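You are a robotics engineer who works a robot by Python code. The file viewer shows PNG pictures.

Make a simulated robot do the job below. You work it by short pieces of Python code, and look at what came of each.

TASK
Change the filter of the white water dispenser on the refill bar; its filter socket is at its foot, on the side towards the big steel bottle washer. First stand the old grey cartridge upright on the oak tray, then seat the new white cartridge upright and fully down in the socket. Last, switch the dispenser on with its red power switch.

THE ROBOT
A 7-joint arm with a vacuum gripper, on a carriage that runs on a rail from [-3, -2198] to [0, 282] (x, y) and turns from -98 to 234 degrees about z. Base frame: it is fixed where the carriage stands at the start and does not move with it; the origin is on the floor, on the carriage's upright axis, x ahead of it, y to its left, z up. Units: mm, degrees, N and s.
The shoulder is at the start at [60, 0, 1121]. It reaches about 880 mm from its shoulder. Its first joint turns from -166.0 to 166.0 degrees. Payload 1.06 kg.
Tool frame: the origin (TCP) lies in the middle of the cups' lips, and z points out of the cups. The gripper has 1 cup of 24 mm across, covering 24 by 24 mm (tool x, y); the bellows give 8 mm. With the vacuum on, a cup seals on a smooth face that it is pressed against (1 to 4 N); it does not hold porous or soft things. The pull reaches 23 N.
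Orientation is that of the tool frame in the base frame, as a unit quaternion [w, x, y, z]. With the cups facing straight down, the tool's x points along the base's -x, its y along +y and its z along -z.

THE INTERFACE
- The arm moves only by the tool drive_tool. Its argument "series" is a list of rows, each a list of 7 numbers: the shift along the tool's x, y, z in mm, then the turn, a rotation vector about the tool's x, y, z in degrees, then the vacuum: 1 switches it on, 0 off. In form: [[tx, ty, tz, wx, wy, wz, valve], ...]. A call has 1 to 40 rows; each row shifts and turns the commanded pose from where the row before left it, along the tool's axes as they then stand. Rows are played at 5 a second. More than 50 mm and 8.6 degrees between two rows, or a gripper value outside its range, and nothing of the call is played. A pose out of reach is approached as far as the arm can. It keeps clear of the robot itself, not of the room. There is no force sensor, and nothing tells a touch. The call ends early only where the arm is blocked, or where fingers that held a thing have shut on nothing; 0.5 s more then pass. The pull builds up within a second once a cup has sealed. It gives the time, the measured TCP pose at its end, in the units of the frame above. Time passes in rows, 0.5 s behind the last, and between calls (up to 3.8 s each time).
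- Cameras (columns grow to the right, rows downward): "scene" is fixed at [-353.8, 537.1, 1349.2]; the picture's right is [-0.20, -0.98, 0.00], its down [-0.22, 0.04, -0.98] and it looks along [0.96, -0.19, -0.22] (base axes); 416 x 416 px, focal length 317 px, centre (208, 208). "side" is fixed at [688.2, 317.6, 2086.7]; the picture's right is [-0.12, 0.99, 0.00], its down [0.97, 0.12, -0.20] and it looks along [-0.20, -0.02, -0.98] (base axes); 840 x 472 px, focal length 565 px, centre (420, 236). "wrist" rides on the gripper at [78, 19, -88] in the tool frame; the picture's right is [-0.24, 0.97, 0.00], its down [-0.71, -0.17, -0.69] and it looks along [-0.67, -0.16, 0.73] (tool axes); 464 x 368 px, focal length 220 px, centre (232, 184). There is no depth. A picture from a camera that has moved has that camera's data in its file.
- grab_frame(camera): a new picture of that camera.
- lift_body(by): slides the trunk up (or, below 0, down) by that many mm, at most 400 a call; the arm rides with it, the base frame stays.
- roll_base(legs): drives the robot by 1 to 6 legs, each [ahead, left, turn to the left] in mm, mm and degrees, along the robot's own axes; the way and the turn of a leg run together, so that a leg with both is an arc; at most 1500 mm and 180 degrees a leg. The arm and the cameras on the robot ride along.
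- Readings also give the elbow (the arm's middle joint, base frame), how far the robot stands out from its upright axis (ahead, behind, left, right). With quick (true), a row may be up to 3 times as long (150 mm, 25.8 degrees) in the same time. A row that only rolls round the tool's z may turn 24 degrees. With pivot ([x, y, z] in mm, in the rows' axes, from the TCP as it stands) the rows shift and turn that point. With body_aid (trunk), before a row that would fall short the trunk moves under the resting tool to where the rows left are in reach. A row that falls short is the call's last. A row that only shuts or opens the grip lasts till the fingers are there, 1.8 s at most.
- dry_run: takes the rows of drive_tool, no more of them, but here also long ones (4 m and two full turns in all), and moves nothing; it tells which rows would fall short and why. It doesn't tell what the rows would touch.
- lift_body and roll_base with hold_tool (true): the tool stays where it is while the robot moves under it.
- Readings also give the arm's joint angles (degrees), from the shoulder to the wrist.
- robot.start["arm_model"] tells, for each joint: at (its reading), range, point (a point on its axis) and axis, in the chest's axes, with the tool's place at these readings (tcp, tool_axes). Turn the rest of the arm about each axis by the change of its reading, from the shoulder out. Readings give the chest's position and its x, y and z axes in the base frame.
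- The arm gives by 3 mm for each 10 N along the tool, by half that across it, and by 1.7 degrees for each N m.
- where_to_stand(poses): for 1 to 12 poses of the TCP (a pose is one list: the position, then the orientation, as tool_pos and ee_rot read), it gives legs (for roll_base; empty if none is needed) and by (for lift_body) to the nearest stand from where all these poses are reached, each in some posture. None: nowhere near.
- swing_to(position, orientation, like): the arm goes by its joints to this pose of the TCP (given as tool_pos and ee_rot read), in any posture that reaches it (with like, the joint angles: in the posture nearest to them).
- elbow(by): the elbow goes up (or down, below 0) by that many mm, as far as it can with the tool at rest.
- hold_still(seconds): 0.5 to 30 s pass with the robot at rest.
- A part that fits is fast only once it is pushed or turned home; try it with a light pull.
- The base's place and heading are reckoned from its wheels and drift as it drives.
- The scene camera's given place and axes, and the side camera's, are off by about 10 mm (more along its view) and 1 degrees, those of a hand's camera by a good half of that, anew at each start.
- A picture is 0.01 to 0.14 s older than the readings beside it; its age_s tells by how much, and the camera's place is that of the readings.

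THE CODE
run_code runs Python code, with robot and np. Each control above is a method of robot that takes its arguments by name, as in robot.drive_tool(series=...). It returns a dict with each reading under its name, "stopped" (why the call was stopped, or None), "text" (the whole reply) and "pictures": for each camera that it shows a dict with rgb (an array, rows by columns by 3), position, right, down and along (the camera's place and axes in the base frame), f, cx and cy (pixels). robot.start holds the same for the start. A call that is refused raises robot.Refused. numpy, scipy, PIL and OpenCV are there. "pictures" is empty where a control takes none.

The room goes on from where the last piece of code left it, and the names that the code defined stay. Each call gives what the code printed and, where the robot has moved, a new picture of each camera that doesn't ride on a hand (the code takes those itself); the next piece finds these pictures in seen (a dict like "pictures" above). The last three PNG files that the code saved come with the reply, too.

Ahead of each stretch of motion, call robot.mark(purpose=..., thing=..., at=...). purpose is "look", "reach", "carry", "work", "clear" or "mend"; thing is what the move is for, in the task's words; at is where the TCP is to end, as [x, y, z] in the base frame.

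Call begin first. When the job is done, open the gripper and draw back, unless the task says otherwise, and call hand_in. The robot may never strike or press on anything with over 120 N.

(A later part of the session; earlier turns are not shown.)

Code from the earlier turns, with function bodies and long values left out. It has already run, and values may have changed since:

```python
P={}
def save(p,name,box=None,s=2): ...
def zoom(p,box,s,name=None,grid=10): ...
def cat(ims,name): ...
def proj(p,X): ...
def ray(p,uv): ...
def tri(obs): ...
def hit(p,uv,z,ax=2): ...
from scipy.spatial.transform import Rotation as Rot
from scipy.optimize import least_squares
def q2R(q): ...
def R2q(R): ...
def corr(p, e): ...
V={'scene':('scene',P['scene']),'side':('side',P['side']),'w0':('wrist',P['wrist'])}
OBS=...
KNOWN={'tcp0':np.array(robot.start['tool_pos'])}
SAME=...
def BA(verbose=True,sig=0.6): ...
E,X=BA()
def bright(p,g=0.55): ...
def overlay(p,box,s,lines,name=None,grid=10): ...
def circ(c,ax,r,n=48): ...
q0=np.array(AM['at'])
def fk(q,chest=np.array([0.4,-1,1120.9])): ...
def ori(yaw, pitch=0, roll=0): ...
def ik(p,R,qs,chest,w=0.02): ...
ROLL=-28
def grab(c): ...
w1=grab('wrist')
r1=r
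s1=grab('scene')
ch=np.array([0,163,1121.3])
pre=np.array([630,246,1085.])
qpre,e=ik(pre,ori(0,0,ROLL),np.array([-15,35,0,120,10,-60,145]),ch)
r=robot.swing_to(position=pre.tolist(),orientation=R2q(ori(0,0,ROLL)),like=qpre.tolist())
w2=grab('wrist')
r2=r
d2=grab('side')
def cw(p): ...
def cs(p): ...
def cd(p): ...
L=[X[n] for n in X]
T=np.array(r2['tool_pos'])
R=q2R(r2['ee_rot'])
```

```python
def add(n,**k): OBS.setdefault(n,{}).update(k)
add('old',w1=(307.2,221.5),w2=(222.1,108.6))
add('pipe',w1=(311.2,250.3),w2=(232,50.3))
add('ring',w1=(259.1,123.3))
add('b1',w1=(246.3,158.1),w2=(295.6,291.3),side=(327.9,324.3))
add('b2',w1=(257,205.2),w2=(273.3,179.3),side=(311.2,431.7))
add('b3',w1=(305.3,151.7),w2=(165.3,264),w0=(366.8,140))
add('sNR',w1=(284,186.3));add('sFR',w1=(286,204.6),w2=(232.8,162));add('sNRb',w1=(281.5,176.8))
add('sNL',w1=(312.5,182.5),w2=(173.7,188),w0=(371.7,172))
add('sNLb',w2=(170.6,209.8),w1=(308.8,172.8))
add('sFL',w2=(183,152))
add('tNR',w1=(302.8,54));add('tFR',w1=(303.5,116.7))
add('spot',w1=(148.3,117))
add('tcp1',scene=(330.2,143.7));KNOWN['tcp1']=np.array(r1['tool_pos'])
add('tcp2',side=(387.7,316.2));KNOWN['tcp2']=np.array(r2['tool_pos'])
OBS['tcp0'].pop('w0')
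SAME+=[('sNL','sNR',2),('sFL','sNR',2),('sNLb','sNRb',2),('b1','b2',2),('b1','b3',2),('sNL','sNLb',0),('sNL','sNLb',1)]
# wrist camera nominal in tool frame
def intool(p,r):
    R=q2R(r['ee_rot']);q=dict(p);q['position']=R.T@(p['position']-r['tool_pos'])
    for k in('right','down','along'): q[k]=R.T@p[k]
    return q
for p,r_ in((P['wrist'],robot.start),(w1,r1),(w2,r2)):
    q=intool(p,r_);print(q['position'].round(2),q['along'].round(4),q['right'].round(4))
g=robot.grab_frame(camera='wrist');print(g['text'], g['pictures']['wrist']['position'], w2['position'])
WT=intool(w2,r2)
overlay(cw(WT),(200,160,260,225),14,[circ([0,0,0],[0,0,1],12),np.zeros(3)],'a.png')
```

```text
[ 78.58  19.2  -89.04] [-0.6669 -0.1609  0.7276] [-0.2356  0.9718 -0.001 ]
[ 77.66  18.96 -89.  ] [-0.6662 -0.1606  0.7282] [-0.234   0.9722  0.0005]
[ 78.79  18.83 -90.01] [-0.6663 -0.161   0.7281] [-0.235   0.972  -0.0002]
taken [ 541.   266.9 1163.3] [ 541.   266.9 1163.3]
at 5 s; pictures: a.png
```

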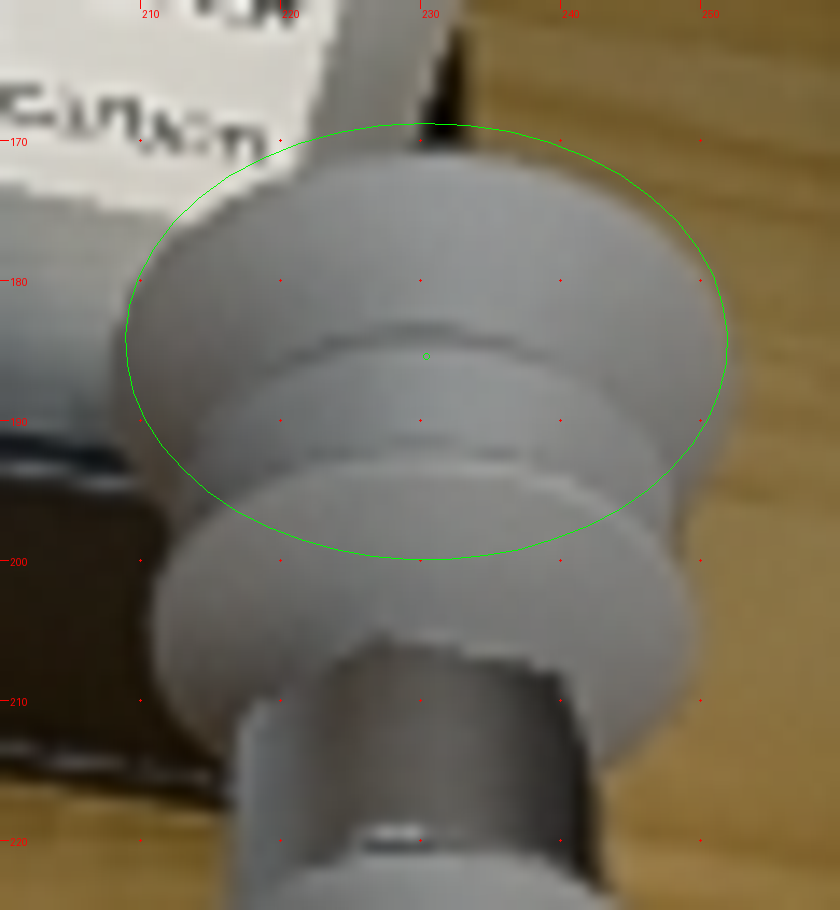

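```python
WT['position']=np.array([78.3,19,-88.4])
def BA(verbose=True,sig=0.5,only=None):
    names=[n for n in OBS if n not in KNOWN]
    X0=[]
    for n in names:
        if n in X: X0.append(X[n])
        elif len(OBS[n])>1: X0.append(tri([(corr(V[v][1],E[V[v][0]]),np.array(uv)) for v,uv in OBS[n].items()])[0])
        else:
            v,uv=list(OBS[n].items())[0];X0.append(hit(corr(V[v][1],E[V[v][0]]),uv,947))
    cams=['scene','side','wrist'];wv=[v for v in V if V[v][0]=='wrist'];o=18+6*len(wv)
    def un(x):
        E={c:x[6*i:6*i+6] for i,c in enumerate(cams+wv)}
        X={n:x[o+3*i:o+3+3*i] for i,n in enumerate(names)};X.update(KNOWN)
        C={v:corr(p,E[c]+(E[v] if c=='wrist' else 0)) for v,(c,p) in V.items()}
        return E,X,C
    def f(x):
        E,X,C=un(x);r=[]
        for n in OBS:
            for v,uv in OBS[n].items(): r+=list((proj(C[v],X[n])-uv)/(sig*(1.5 if n in KNOWN else 1)))
        for a,b,k in SAME: r.append((X[a][k]-X[b][k])/0.7)
        for c in cams: r+=list(E[c]/(np.array([8,8,14,.9,.9,.9])*(0.6 if c=='wrist' else 1)))
        for v in wv: r+=list(E[v]/(np.array([.6,.6,.6,.1,.1,.1])*(2.5 if v=='w0' else 1)))
        r+=list((proj(corr(WT,E['wrist']),np.zeros(3))-[230.3,187.5])/[.5,1])
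        return np.array(r)
    s=least_squares(f,np.concatenate([np.zeros(o)]+X0),loss='soft_l1',f_scale=2)
    E_,X_,C=un(s.x)
    sd=np.sqrt(np.diag(np.linalg.pinv(s.jac.T@s.jac)))
    if verbose:
        for c in E_: print(c,E_[c].round(2))
        for n in OBS:
            if only and n not in only: continue
            i=names.index(n) if n in names else None
            print(n,X_[n].round(1),'' if i is None else sd[o+3*i:o+3+3*i].round(1),{v:tuple((proj(C[v],X_[n])-uv).round(1).tolist()) for v,uv in OBS[n].items()})
    return E_,X_,C
E,X,C=BA()
def cart(top,ax=(0,0,1),rb=31,rc=20,hc=20,H=145):
    top=np.asarray(top,float);ax=np.asarray(ax,float)
    return [circ(top,ax,rc),circ(top-ax*hc,ax,rc),circ(top-ax*hc,ax,rb),circ(top-ax*H,ax,rb)]
overlay(bright(C['w2'],.7),(160,90,260,230),9,cart(X['old']),'a.png',grid=0)
cat([overlay(C['side'],(345,370,415,440),9,cart(X['old']),grid=0),overlay(C['side'],(630,245,710,310),9,cart(X['new']),grid=0)],'b.png')
cat([overlay(C['scene'],(205,190,265,270),10,cart(X['old']),grid=0),overlay(C['scene'],(30,245,100,325),10,cart(X['new']),grid=0)],'c.png')
```

```text
scene [-1.08  1.31 10.3   0.42 -1.81 -0.4 ]
side [ -0.59   1.65 -11.18   0.45  -0.28  -0.05]
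wrist [-0.2  -4.03 -2.45 -0.11  0.53 -0.04]
w0 [ 0.17  0.09  0.1  -0.06 -0.04 -0.03]
w1 [ 0.1  -0.05 -0.11  0.01  0.02  0.01]
w2 [ 0.21  0.08  0.08 -0.01  0.02 -0.01]
spot [ 468.8 -105.9  902.6] [1.4 1.4 1.9] {'scene': (-0.1, -0.2), 'side': (0.1, 0.1), 'w0': (-0.1, 0.1), 'w1': (-0.2, -0.2)}
wTL [ 565.5  101.3 1319.3] [1.2 0.9 1.1] {'scene': (0.1, 0.3), 'side': (-0.2, 0.0), 'w0': (0.2, -0.0)}
wTR [ 565.  -257.  1319.2] [1.4 1.4 1.2] {'scene': (0.2, -0.2), 'side': (0.1, 0.1), 'w0': (-0.1, 0.0)}
ring [ 470.   161.9 1049.8] [1.  0.8 1.5] {'scene': (-0.3, -0.3), 'side': (0.1, -0.1), 'w0': (-0.4, -0.0), 'w1': (0.1, -0.0)}
old [ 792.3  249.2 1054.5] [1.5 0.9 1.4] {'scene': (-0.3, -0.0), 'side': (0.0, 0.0), 'w0': (0.0, -0.2), 'w1': (0.1, 0.1), 'w2': (0.2, 0.0)}
new [ 480.8  791.5 1047.2] [2.2 2.1 2.4] {'scene': (-0.1, -0.1), 'side': (-0.1, 0.0)}
tNR [410.6 272.9 916.5] [1.2 1.2 1.8] {'scene': (0.5, 0.1), 'side': (-0.2, -0.3), 'w0': (0.6, 0.2), 'w1': (0.0, 0.2)}
tFR [550.1 273.4 916.6] [1.3 1.1 1.8] {'scene': (-0.3, -0.4), 'side': (0.4, -0.1), 'w0': (-0.8, -0.0), 'w1': (0.0, -0.1)}
tNL [411.6 490.2 916.5] [1.7 1.6 1.8] {'scene': (0.1, 0.0), 'side': (0.1, 0.0)}
tFL [551.8 488.9 916.8] [1.7 1.5 1.9] {'scene': (-0.3, 0.5), 'side': (-0.2, 0.1)}
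sNR [749.5 207.  948.5] [1.6 0.9 1.7] {'scene': (0.3, 0.3), 'side': (0.1, 0.2), 'w0': (-0.1, -0.2), 'w1': (0.0, 0.3)}
sFR [834.8 207.6 948.4] [1.8 1.  1.7] {'side': (-0.1, 0.1), 'w0': (0.4, 0.2), 'w1': (-0.1, 0.2), 'w2': (0.0, 0.3)}
sNRb [749.6 206.9 902.7] [1.7 1.  1.9] {'scene': (-0.2, -0.2), 'w0': (0.0, -0.1), 'w1': (-0.1, -0.2)}
pipe [ 870.2  249.3 1099.7] [1.6 1.  1.4] {'scene': (0.1, -0.1), 'side': (0.1, -0.1), 'w0': (-0.4, -0.2), 'w1': (0.1, 0.3), 'w2': (-0.1, -0.1)}
dTL [ 640.9  548.9 1339.7] [2.1 1.5 1.6] {'scene': (0.0, 0.0), 'side': (0.0, 0.0)}
dTR [ 642.5  293.2 1339.7] [1.6 1.2 1.6] {'scene': (0.1, -0.0), 'side': (0.0, 0.0)}
sw [ 614.9  526.9 1207.1] [1.8 1.4 2. ] {'scene': (0.4, 0.1), 'side': (0.2, 0.0)}
knob [ 621.1  471.7 1284.5] [1.8 1.3 1.9] {'scene': (0.0, 0.0), 'side': (0.0, 0.0)}
cup [ 471.2  591.5 1018.3] [1.8 1.7 2.2] {'scene': (-0.1, -0.0), 'side': (-0.0, -0.0)}
tcp0 [ 348.2  -28.3 1334. ]  {'scene': (-0.1, 0.8), 'side': (-0.0, -0.3)}
b1 [651.9 112.6 903.5] [1.3 1.1 2. ] {'w1': (0.2, -0.1), 'w2': (0.1, 0.1), 'side': (-0.1, 0.1)}
b2 [867.1 111.9 903.5] [2.  1.2 2. ] {'w1': (0.2, 0.0), 'w2': (-0.2, -0.1), 'side': (-0.3, -0.1)}
b3 [667.9 280.7 903.5] [1.6 1.  2.1] {'w1': (0.0, -0.2), 'w2': (0.1, -0.1), 'w0': (0.1, -0.1)}
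sNL [751.5 290.2 948.4] [1.8 0.9 1.8] {'w1': (-0.1, -0.1), 'w2': (-0.1, 0.2), 'w0': (0.5, 0.5)}
sNLb [751.4 290.5 902.6] [1.8 1.  2. ] {'w2': (0.2, -0.2), 'w1': (-0.3, -0.4)}
sFL [834.4 290.8 948.5] [2.7 1.2 1.9] {'w2': (0.0, 0.0)}
tcp1 [ 347.7  135.2 1334.9]  {'scene': (-0.1, -0.4)}
tcp2 [ 630.9  246.8 1084.7]  {'side': (-0.3, 0.1)}
at 5 s; pictures: a.png, b.png, c.png
```

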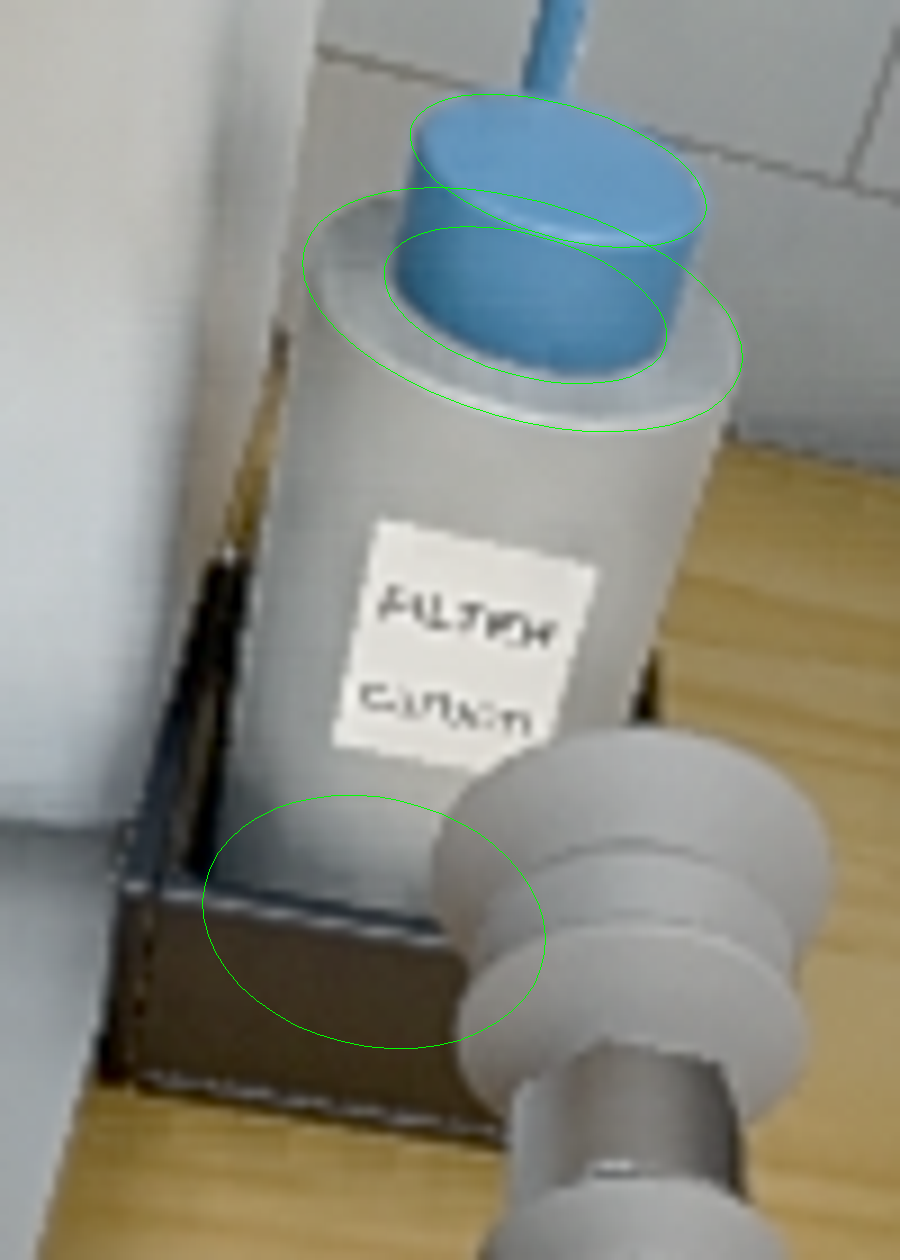

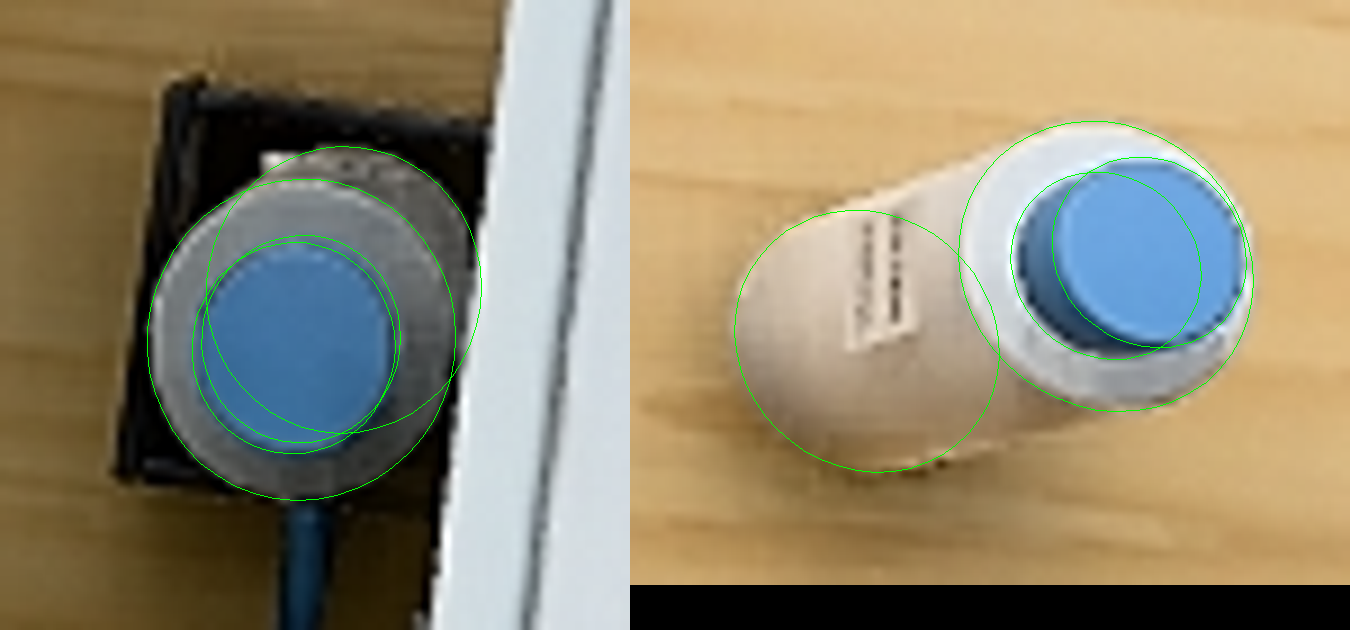

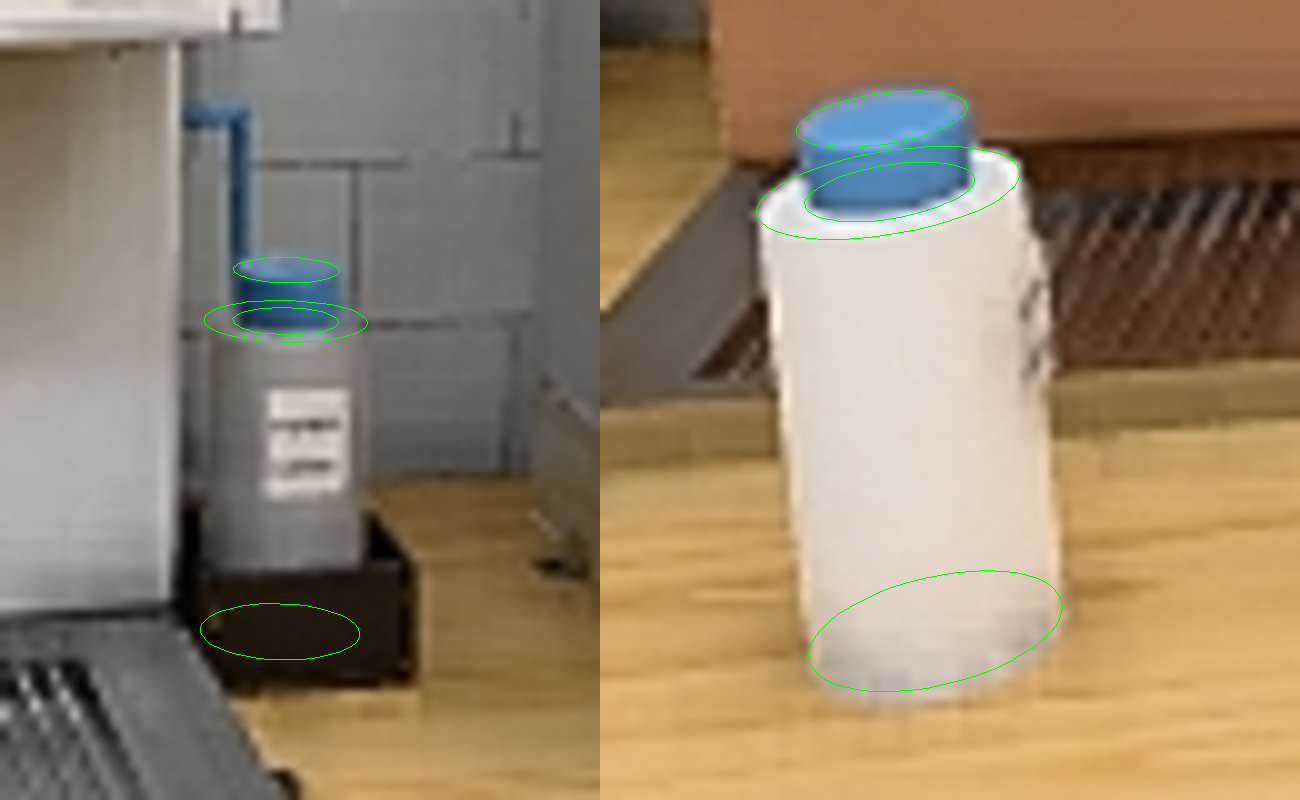

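```python
from scipy.interpolate import PchipInterpolator
CMD={'p':pre.copy(),'a':np.array([0,0,ROLL],float)}
def plan(wps,step=35,ang=7,ease=True):
    # wps: list of [x,y,z,yaw,pitch,roll]; smooth path from the commanded pose
    W=np.array([np.r_[CMD['p'],CMD['a']]]+[list(w) for w in wps],float)
    return plan_from(W,step,ang,ease)
def plan_from(W,step=35,ang=7,ease=True):
    W=np.array(W,float)
    cost=lambda D: np.maximum(np.linalg.norm(D[:,:3],axis=1)/step,np.linalg.norm(D[:,3:],axis=1)/ang)
    s=np.r_[0,np.cumsum(cost(np.diff(W,axis=0)))]
    F=PchipInterpolator(s,W)(np.linspace(0,s[-1],600))
    s2=np.r_[0,np.cumsum(cost(np.diff(F,axis=0)))];L=s2[-1]
    n=1
    while True:
        k=np.arange(n);v=np.minimum(1,np.minimum(k+1,n-k)/3) if ease else np.ones(n)
        if v.sum()>=L-1e-9:break
        n+=1
    u=np.cumsum(v)/v.sum()*L
    return [np.array([np.interp(t,s2,F[:,j]) for j in range(6)]) for t in u]
def rows_of(poses,valve):
    p=CMD['p'];R=ori(*CMD['a']);rows=[]
    vs=valve if hasattr(valve,'__len__') else [valve]*len(poses)
    for w,v in zip(poses,vs):
        w=np.asarray(w,float);R2=ori(*w[3:])
        rows.append([float(a) for a in np.r_[R.T@(w[:3]-p),np.degrees(Rot.from_matrix(R.T@R2).as_rotvec())]]+[int(v)])
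        p=w[:3];R=R2
    return rows
def go(poses,valve):
    rows=rows_of(poses,valve)
    d=robot.dry_run(series=rows)
    if 'every row is in reach' not in d['text']: print('DRY',d['text']);return None
    r=robot.drive_tool(series=rows)
    w=np.asarray(poses[-1],float);CMD['p']=w[:3].copy();CMD['a']=w[3:].copy()
    print(r['text']);print('stopped',r['stopped'],'cmd',w.round(1),'err',(np.array(r['tool_pos'])-w[:3]).round(1),np.degrees(Rot.from_matrix(q2R(r['ee_rot'])@ori(*w[3:]).T).as_rotvec()).round(2))
    return r
def pics():
    return grab('wrist'),grab('scene'),grab('side')
def cart(top,ax=(0,0,1),rb=30,rc=19.5,hc=18,H=148):
    top=np.asarray(top,float);ax=np.asarray(ax,float)
    return [circ(top,ax,rc),circ(top-ax*hc,ax,rc),circ(top-ax*hc,ax,rb),circ(top-ax*H,ax,rb)]
GZ=982
robot.mark(purpose='reach',thing='old grey cartridge',at=[764.5,249.2,GZ])
a=plan([[690,249,1020,0,0,ROLL],[735,249.2,GZ+1,0,0,ROLL],[752,249.2,GZ,0,0,ROLL]],step=30)
b=[[x,249.2,GZ,0,0,ROLL] for x in (757,760,762.5,764.5,764.5,764.5)]
r3=go(a+b,[0]*len(a)+[1]*len(b))
w3,s3,d3=pics()
overlay(bright(cw(w3),.8),(100,0,380,330),4,cart(X['old']),'a.png',grid=0)
cat([overlay(cd(d3),(345,340,415,440),9,cart(X['old']),grid=0),overlay(cs(s3),(205,190,285,280),10,cart(X['old']),grid=0)],'b.png')
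```

```text
time: 8.3
tool_pos: [763.4, 250.6, 982.6]
ee_rot: [0.172, 0.686, 0.172, 0.686]
joint angles: [-10.3, 58.9, -1.1, 90.1, 11.4, -59.2, 146.9]
elbow: [355.0, 221.8, 1260.7]
joints allow a turn about the tool's z of: [110.0, -360.0]
trunk travel left (down, up): [-528.0, 62.0]
robot x, y, heading: [2.8, 165.0, 0.3]
stands out: [765.0, 223.0, 330.0, 2572.0]
chest position: [-0.2, 163.1, 1122.6]
chest axes: [[1.0, 0.0033, 0.0], [-0.0033, 1.0, 0.0], [0.0, 0.0, 1.0]]
stopped None cmd [764.5 249.2 982.    0.    0.  -28. ] err [-1.1  1.4  0.6] [-0.15  0.    0.  ]
at 8 s; pictures: scene, side, a.png, b.png
```

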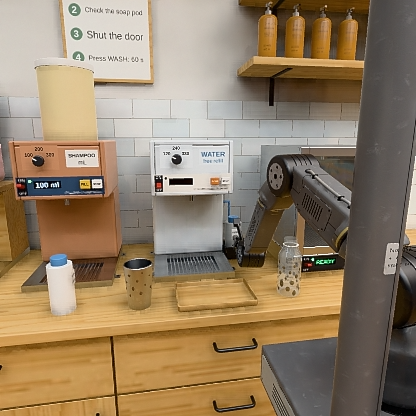

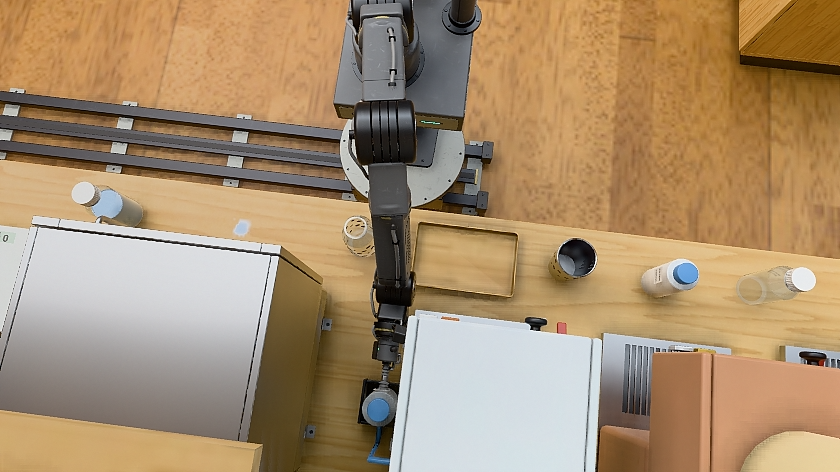

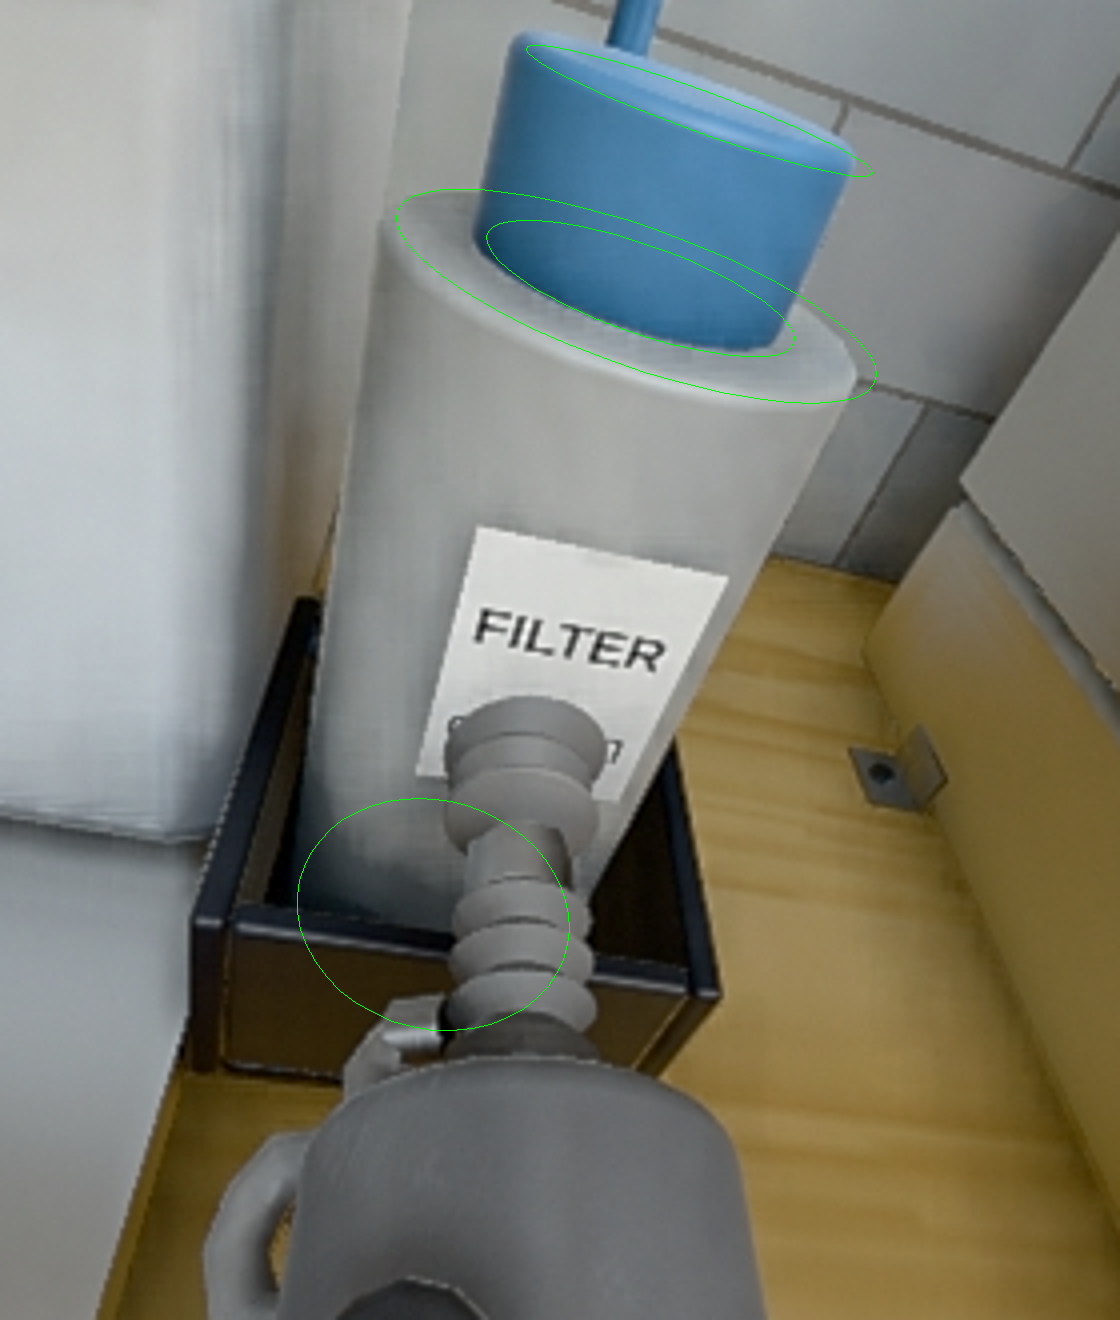

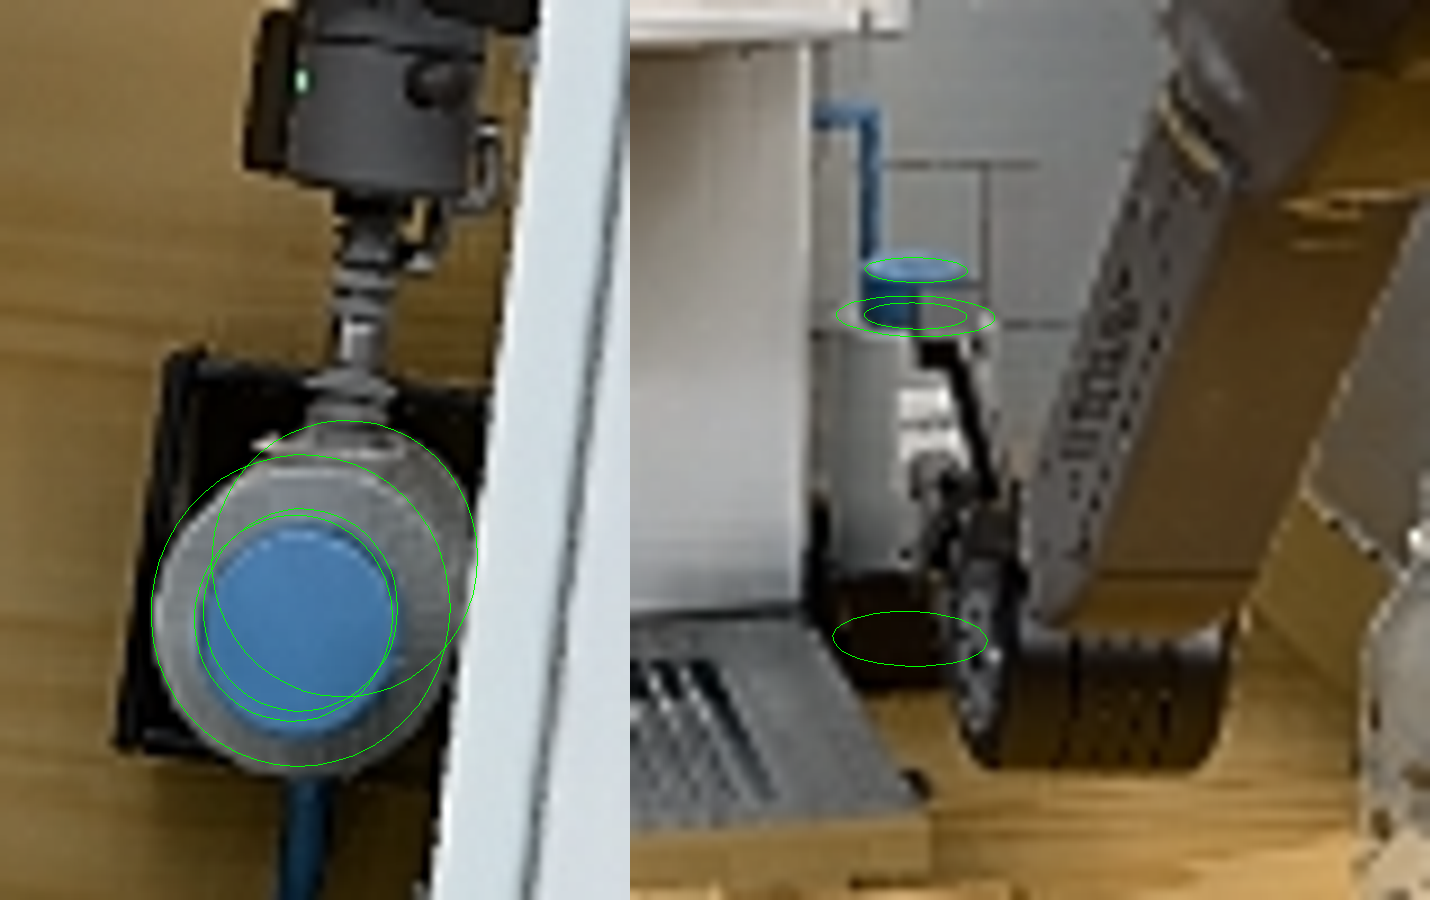

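```python
robot.mark(purpose='carry',thing='old grey cartridge',at=[461,360,981])
a=plan([[763.5,249,GZ+20,0,0,ROLL],[762.5,248.5,GZ+55,0,0,ROLL],[756,248,GZ+75,0,0,ROLL]],step=16)
r4=go(a,1)
w4,s4,d4=pics()
top=X['old']+[1.5,.7,0]+(CMD['p']-[764.5,249.2,GZ])
overlay(bright(cw(w4),.8),(100,0,380,330),4,cart(top),'a.png',grid=0)
cat([overlay(cd(d4),(345,340,415,440),9,cart(top),grid=0),overlay(cs(s4),(205,180,285,280),9,cart(top),grid=0)],'b.png')
```

```text
time: 10.1
tool_pos: [755.0, 247.6, 1059.5]
ee_rot: [0.171, 0.687, 0.173, 0.685]
joint angles: [-10.6, 47.4, -1.7, 96.4, 11.7, -54.0, 146.2]
elbow: [325.2, 213.5, 1316.6]
joints allow a turn about the tool's z of: [130.0, -360.0]
trunk travel left (down, up): [-528.0, 62.0]
robot x, y, heading: [2.8, 165.0, 0.3]
stands out: [756.0, 223.0, 330.0, 2572.0]
chest position: [-0.3, 163.5, 1120.8]
chest axes: [[1.0, 0.0034, -0.0002], [-0.0034, 1.0, 0.0], [0.0002, 0.0, 1.0]]
stopped None cmd [ 756.  248. 1057.    0.    0.  -28.] err [-1.  -0.4  2.5] [-0.15  0.2   0.12]
at 10 s; pictures: scene, side, a.png, b.png
```

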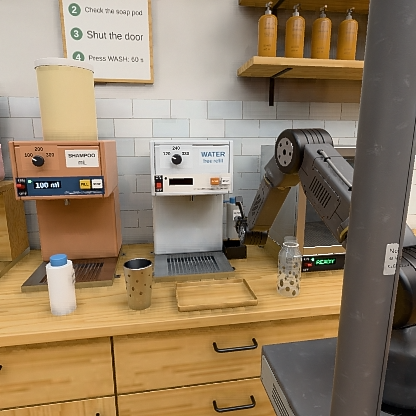

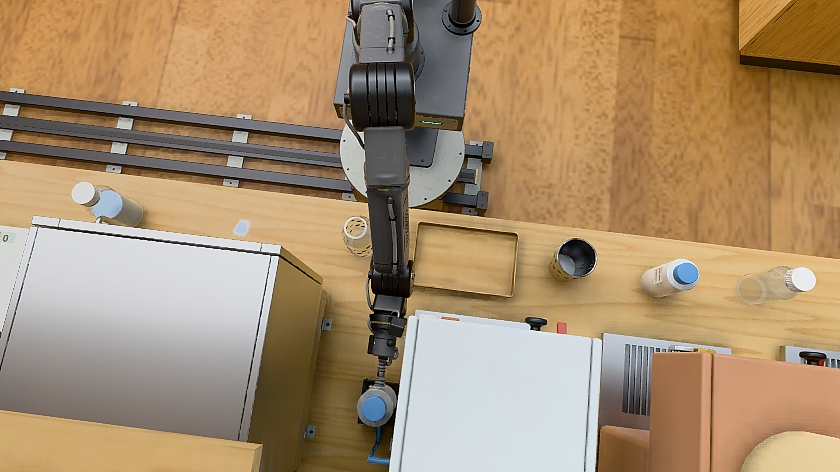

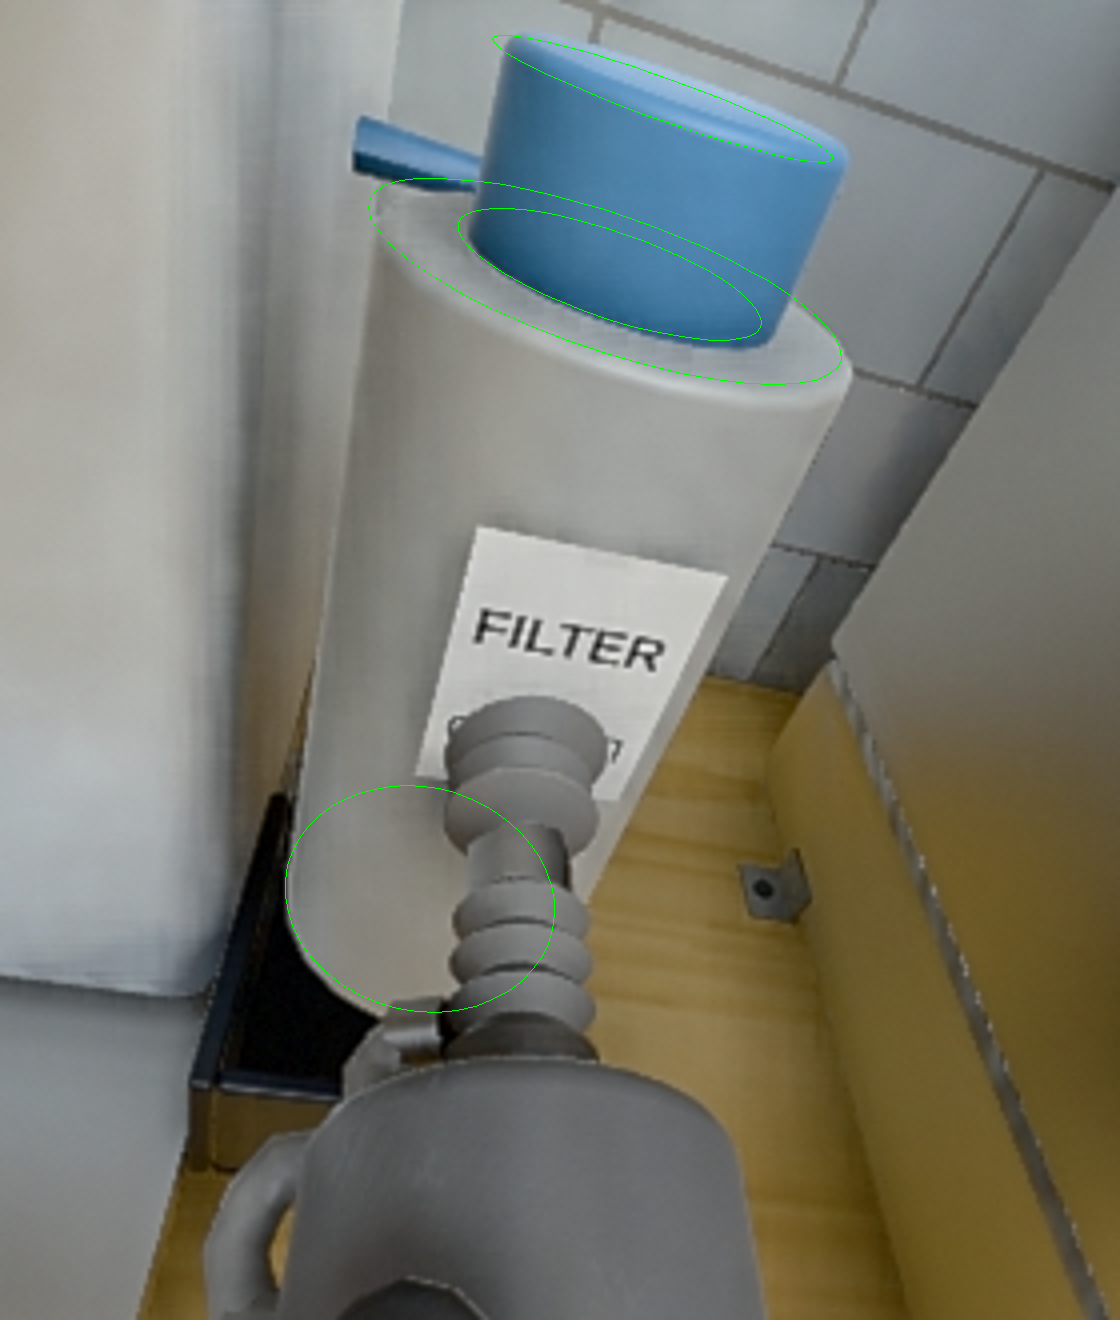

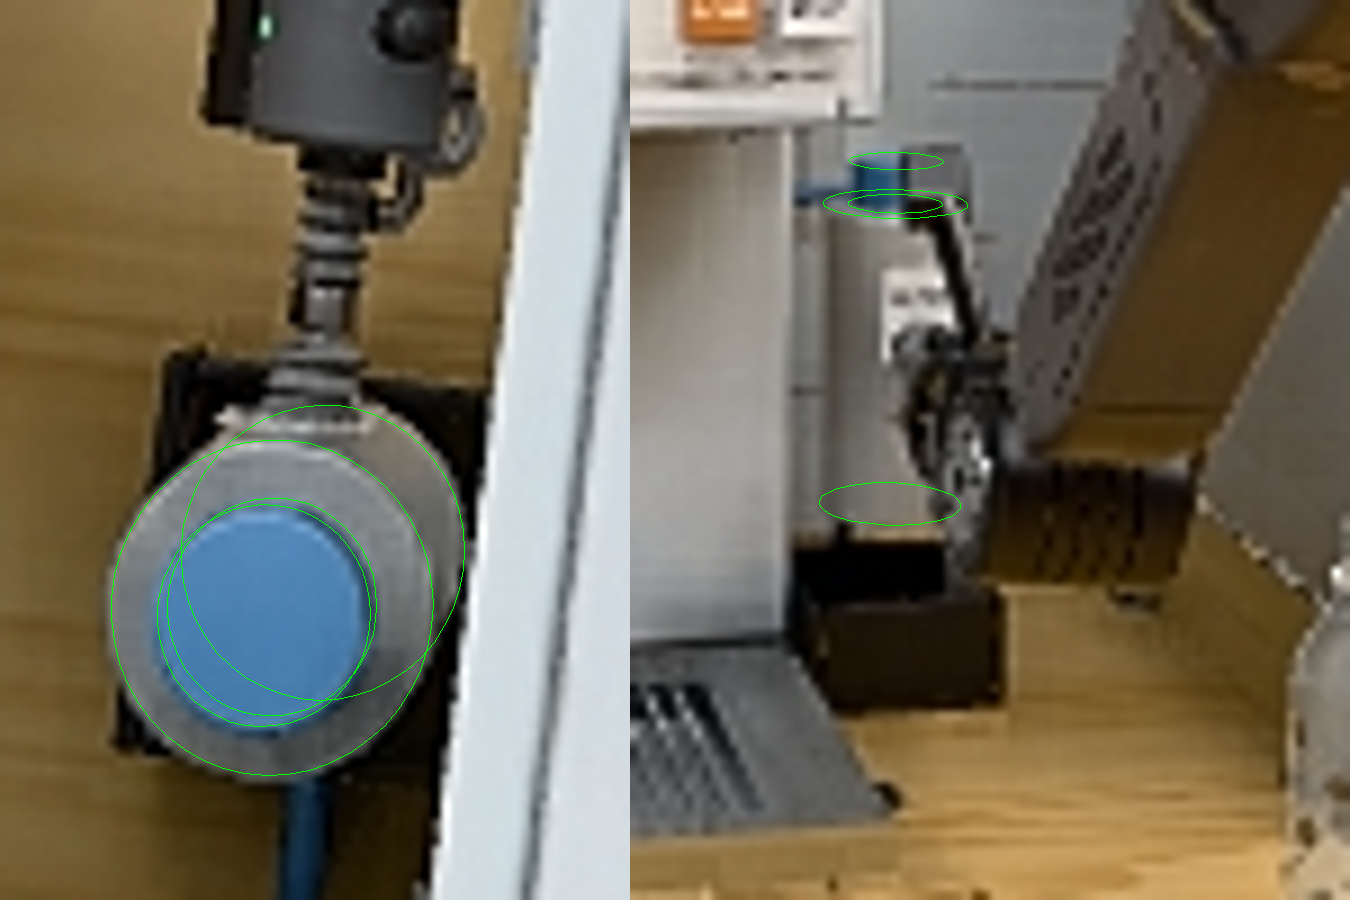

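```python
def sim(poses,q=None,every=1):
    q=np.array(q,float)
    for i,w in enumerate(poses):
        w=np.asarray(w,float)
        q,e=ik(w[:3],ori(*w[3:]),q,ch);t,R,pts,_=fk(q,ch)
        if i%every==0 or i==len(poses)-1: print(i,w.round(0),'q',q.round(0),'wr',pts[5].round(0),'el',pts[3].round(0),round(e,1))
a=plan([[675,249,1062,0,0,ROLL],[570,302,1050,15,0,ROLL],[480,352,1022,37,0,ROLL],[459,361,992,42,0,ROLL]],step=30,ang=6)
a+=[[459,361,z,42,0,ROLL] for z in (987,983.5,981,979.5)]
sim(a,r4['joint angles'],2)
robot.mark(purpose='carry',thing='old grey cartridge',at=[459,361,979.5])
r5=go(a,1)
w5,s5,d5=pics()
top=np.array([481.3,381.1,1052])
overlay(bright(cw(w5),.9),(50,0,430,368),3,cart(top),'a.png',grid=0)
cat([overlay(cd(d5),(420,215,510,300),8,cart(top),grid=0),overlay(cs(s5),(175,230,265,320),8,cart(top),grid=0)],'b.png')
```

```text
0 [ 746.  248. 1058.    0.    0.  -28.] q [-11.  47.  -2.  98.  12. -55. 146.] wr [ 548.  248. 1058.] el [ 322.  213. 1322.] 0.0
2 [ 698.  249. 1062.    0.    0.  -28.] q [-12.  41.  -1. 110.  13. -61. 147.] wr [ 500.  248. 1062.] el [ 300.  213. 1347.] 0.0
4 [ 641.  258. 1060.    2.    0.  -28.] q [-13.  36.  -0. 121.  11. -68. 148.] wr [ 443.  250. 1060.] el [ 279.  214. 1367.] 0.0
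6 [ 591.  289. 1054.   11.    0.  -28.] q [-14.  34.   1. 130.   4. -74. 150.] wr [ 397.  252. 1054.] el [ 268.  215. 1377.] 0.0
8 [ 541.  318. 1045.   21.    0.  -28.] q [-15.  33.   1. 137.  -6. -80. 152.] wr [ 357.  246. 1045.] el [ 263.  217. 1380.] 0.0
10 [ 496.  344. 1031.   33.    0.  -28.] q [-15.  34.   0. 142. -18. -86. 153.] wr [ 330.  236. 1031.] el [ 270.  218. 1375.] 0.0
12 [ 464.  359. 1000.   41.    0.  -28.] q [-15.  40.  -1. 142. -26. -93. 151.] wr [ 314.  229. 1001.] el [ 295.  226. 1350.] 0.0
14 [459. 361. 987.  42.   0. -28.] q [-15.  43.  -1. 142. -27. -95. 150.] wr [312. 228. 987.] el [ 306.  230. 1337.] 0.0
16 [459. 361. 981.  42.   0. -28.] q [-15.  45.  -1. 141. -27. -96. 150.] wr [312. 228. 981.] el [ 310.  231. 1331.] 0.0
17 [459. 361. 980.  42.   0. -28.] q [-15.  45.  -1. 141. -27. -96. 150.] wr [312. 228. 980.] el [ 312.  231. 1329.] 0.0
time: 14.1
tool_pos: [456.8, 361.9, 979.0]
ee_rot: [-0.087, 0.577, 0.407, 0.703]
joint angles: [-15.9, 45.1, -1.2, 141.2, -27.1, -96.3, 149.8]
elbow: [312.1, 235.0, 1328.2]
joints allow a turn about the tool's z of: [120.0, -320.0]
trunk travel left (down, up): [-528.0, 62.0]
robot x, y, heading: [2.8, 165.0, 0.3]
stands out: [468.0, 223.0, 330.0, 2572.0]
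chest position: [-0.0, 164.2, 1122.6]
chest axes: [[1.0, 0.0034, 0.0], [-0.0034, 1.0, 0.0], [0.0, 0.0, 1.0]]
stopped None cmd [459.  361.  979.5  42.    0.  -28. ] err [-2.2  0.9 -0.5] [ 0.02 -0.23  0.25]
at 14 s; pictures: scene, side, a.png, b.png
```

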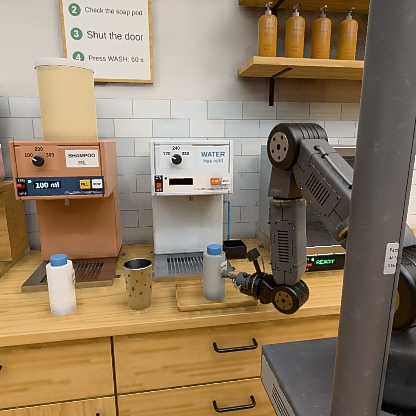

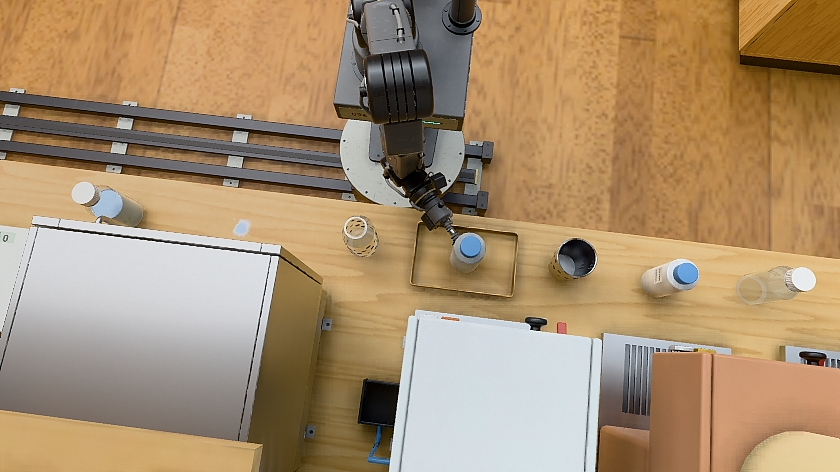

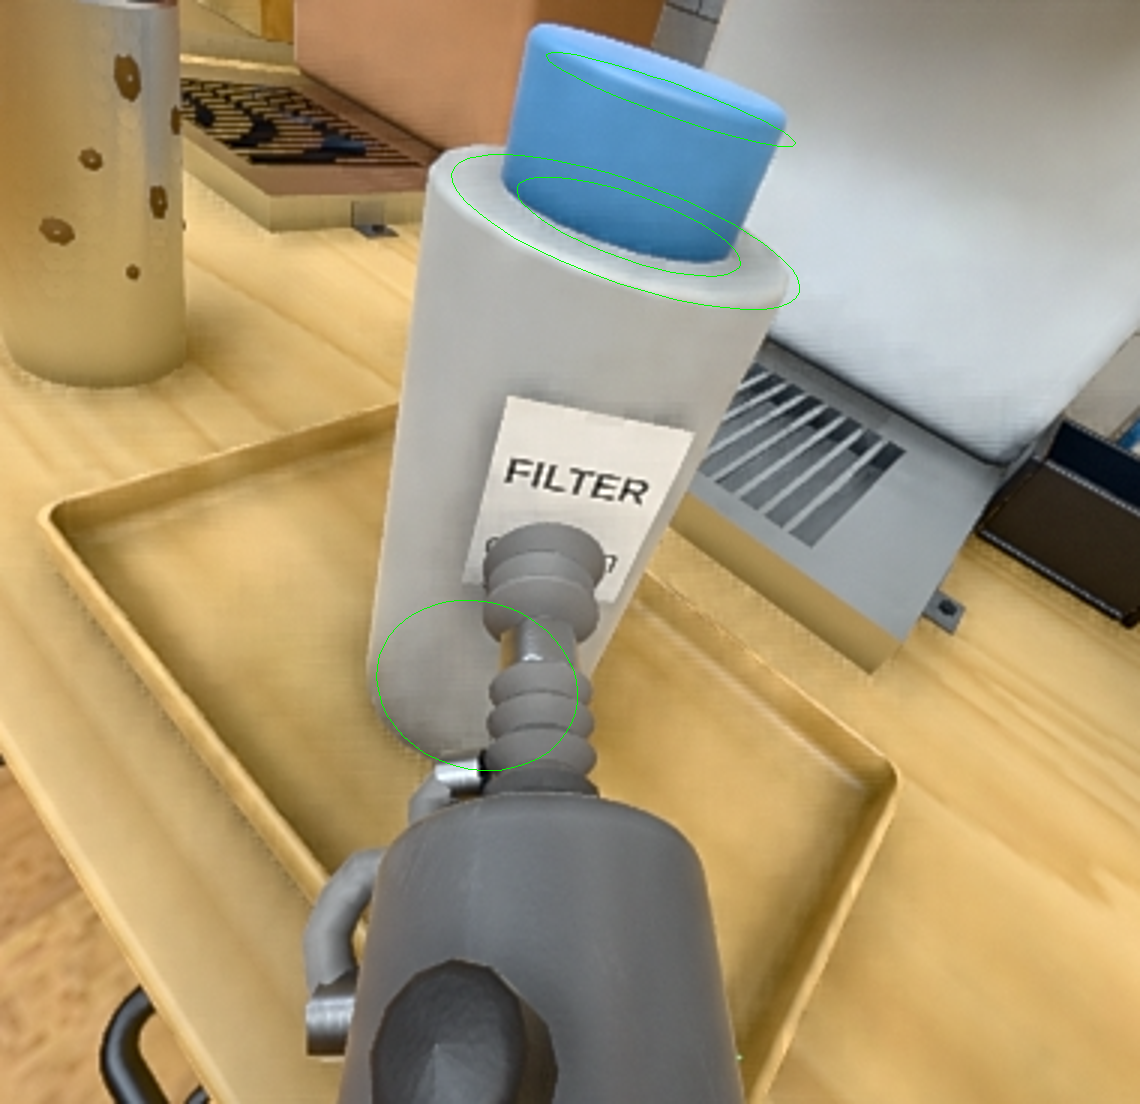

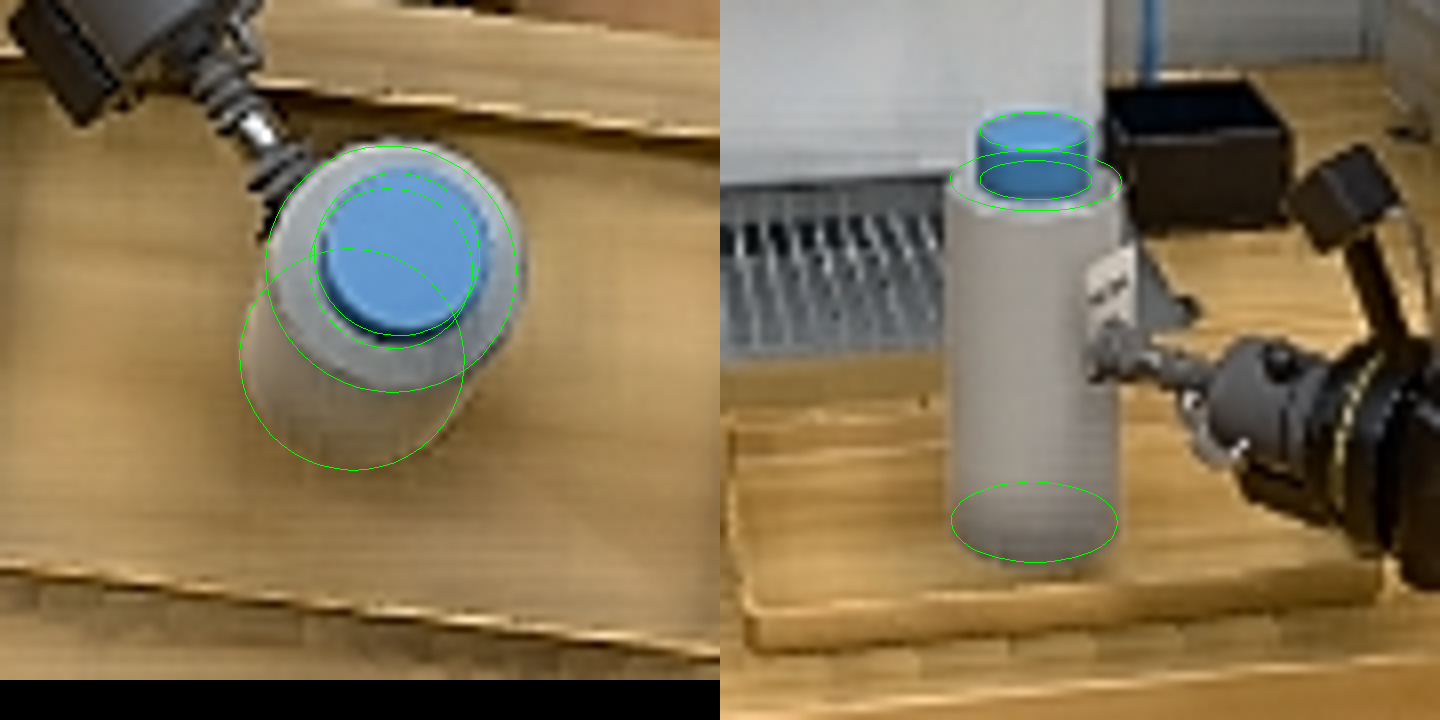

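```python
import cv2
def g(p): return cv2.cvtColor(np.asarray(p['rgb']).astype(np.uint8),cv2.COLOR_RGB2GRAY)
pt=np.float32([[219.5,132],[281.5,144],[240,158],[260,163]]).reshape(-1,1,2)
for w in (w3,w5): print((cv2.calcOpticalFlowPyrLK(g(w4),g(w),pt,None,winSize=(15,15),maxLevel=0)[0]-pt).reshape(-1,2).round(2).tolist())
robot.mark(purpose='clear',thing='old grey cartridge',at=[447,351,981])
a=[[459,361,979,42,0,ROLL]]*4+[[456,358.3,979,42,0,ROLL],[451.5,354.3,979.5,42,0,ROLL],[447,351,981,42,0,ROLL]]
r6=go(a,[1,0,0,0,0,0,0])
w6,s6,d6=pics()
overlay(bright(cw(w6),.9),(50,0,430,368),3,cart(top),'a.png',grid=0)
cat([overlay(cd(d6),(400,190,510,300),7,cart(top),grid=0),overlay(cs(s6),(175,230,265,320),8,cart(top),grid=0)],'b.png')
cat([zoom(bright(d6,.45),(345,365,415,440),10),zoom(bright(s6,.45),(210,225,260,270),12)],'c.png')
```

```text
[[-0.17000000178813934, -0.2199999988079071], [0.550000011920929, 0.23000000417232513], [0.009999999776482582, 0.14000000059604645], [0.03999999910593033, 0.23999999463558197]]
[[-1.0199999809265137, -0.07999999821186066], [6.510000228881836, -1.2100000381469727], [-0.12999999523162842, 0.3799999952316284], [-0.10000000149011612, 0.3400000035762787]]
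time: 16.2
tool_pos: [445.0, 350.8, 982.0]
ee_rot: [-0.089, 0.58, 0.405, 0.701]
joint angles: [-14.9, 44.7, -1.8, 143.8, -28.6, -98.0, 149.4]
elbow: [309.6, 227.8, 1331.3]
joints allow a turn about the tool's z of: [120.0, -320.0]
trunk travel left (down, up): [-528.0, 62.0]
robot x, y, heading: [2.8, 165.0, 0.3]
stands out: [455.0, 223.0, 330.0, 2572.0]
chest position: [-0.2, 164.1, 1122.6]
chest axes: [[1.0, 0.0034, 0.0002], [-0.0034, 1.0, 0.0001], [-0.0002, -0.0001, 1.0]]
stopped None cmd [447. 351. 981.  42.   0. -28.] err [-2.  -0.2  1. ] [0.19 0.25 0.16]
at 16 s; pictures: scene, side, a.png, b.png, c.png
```

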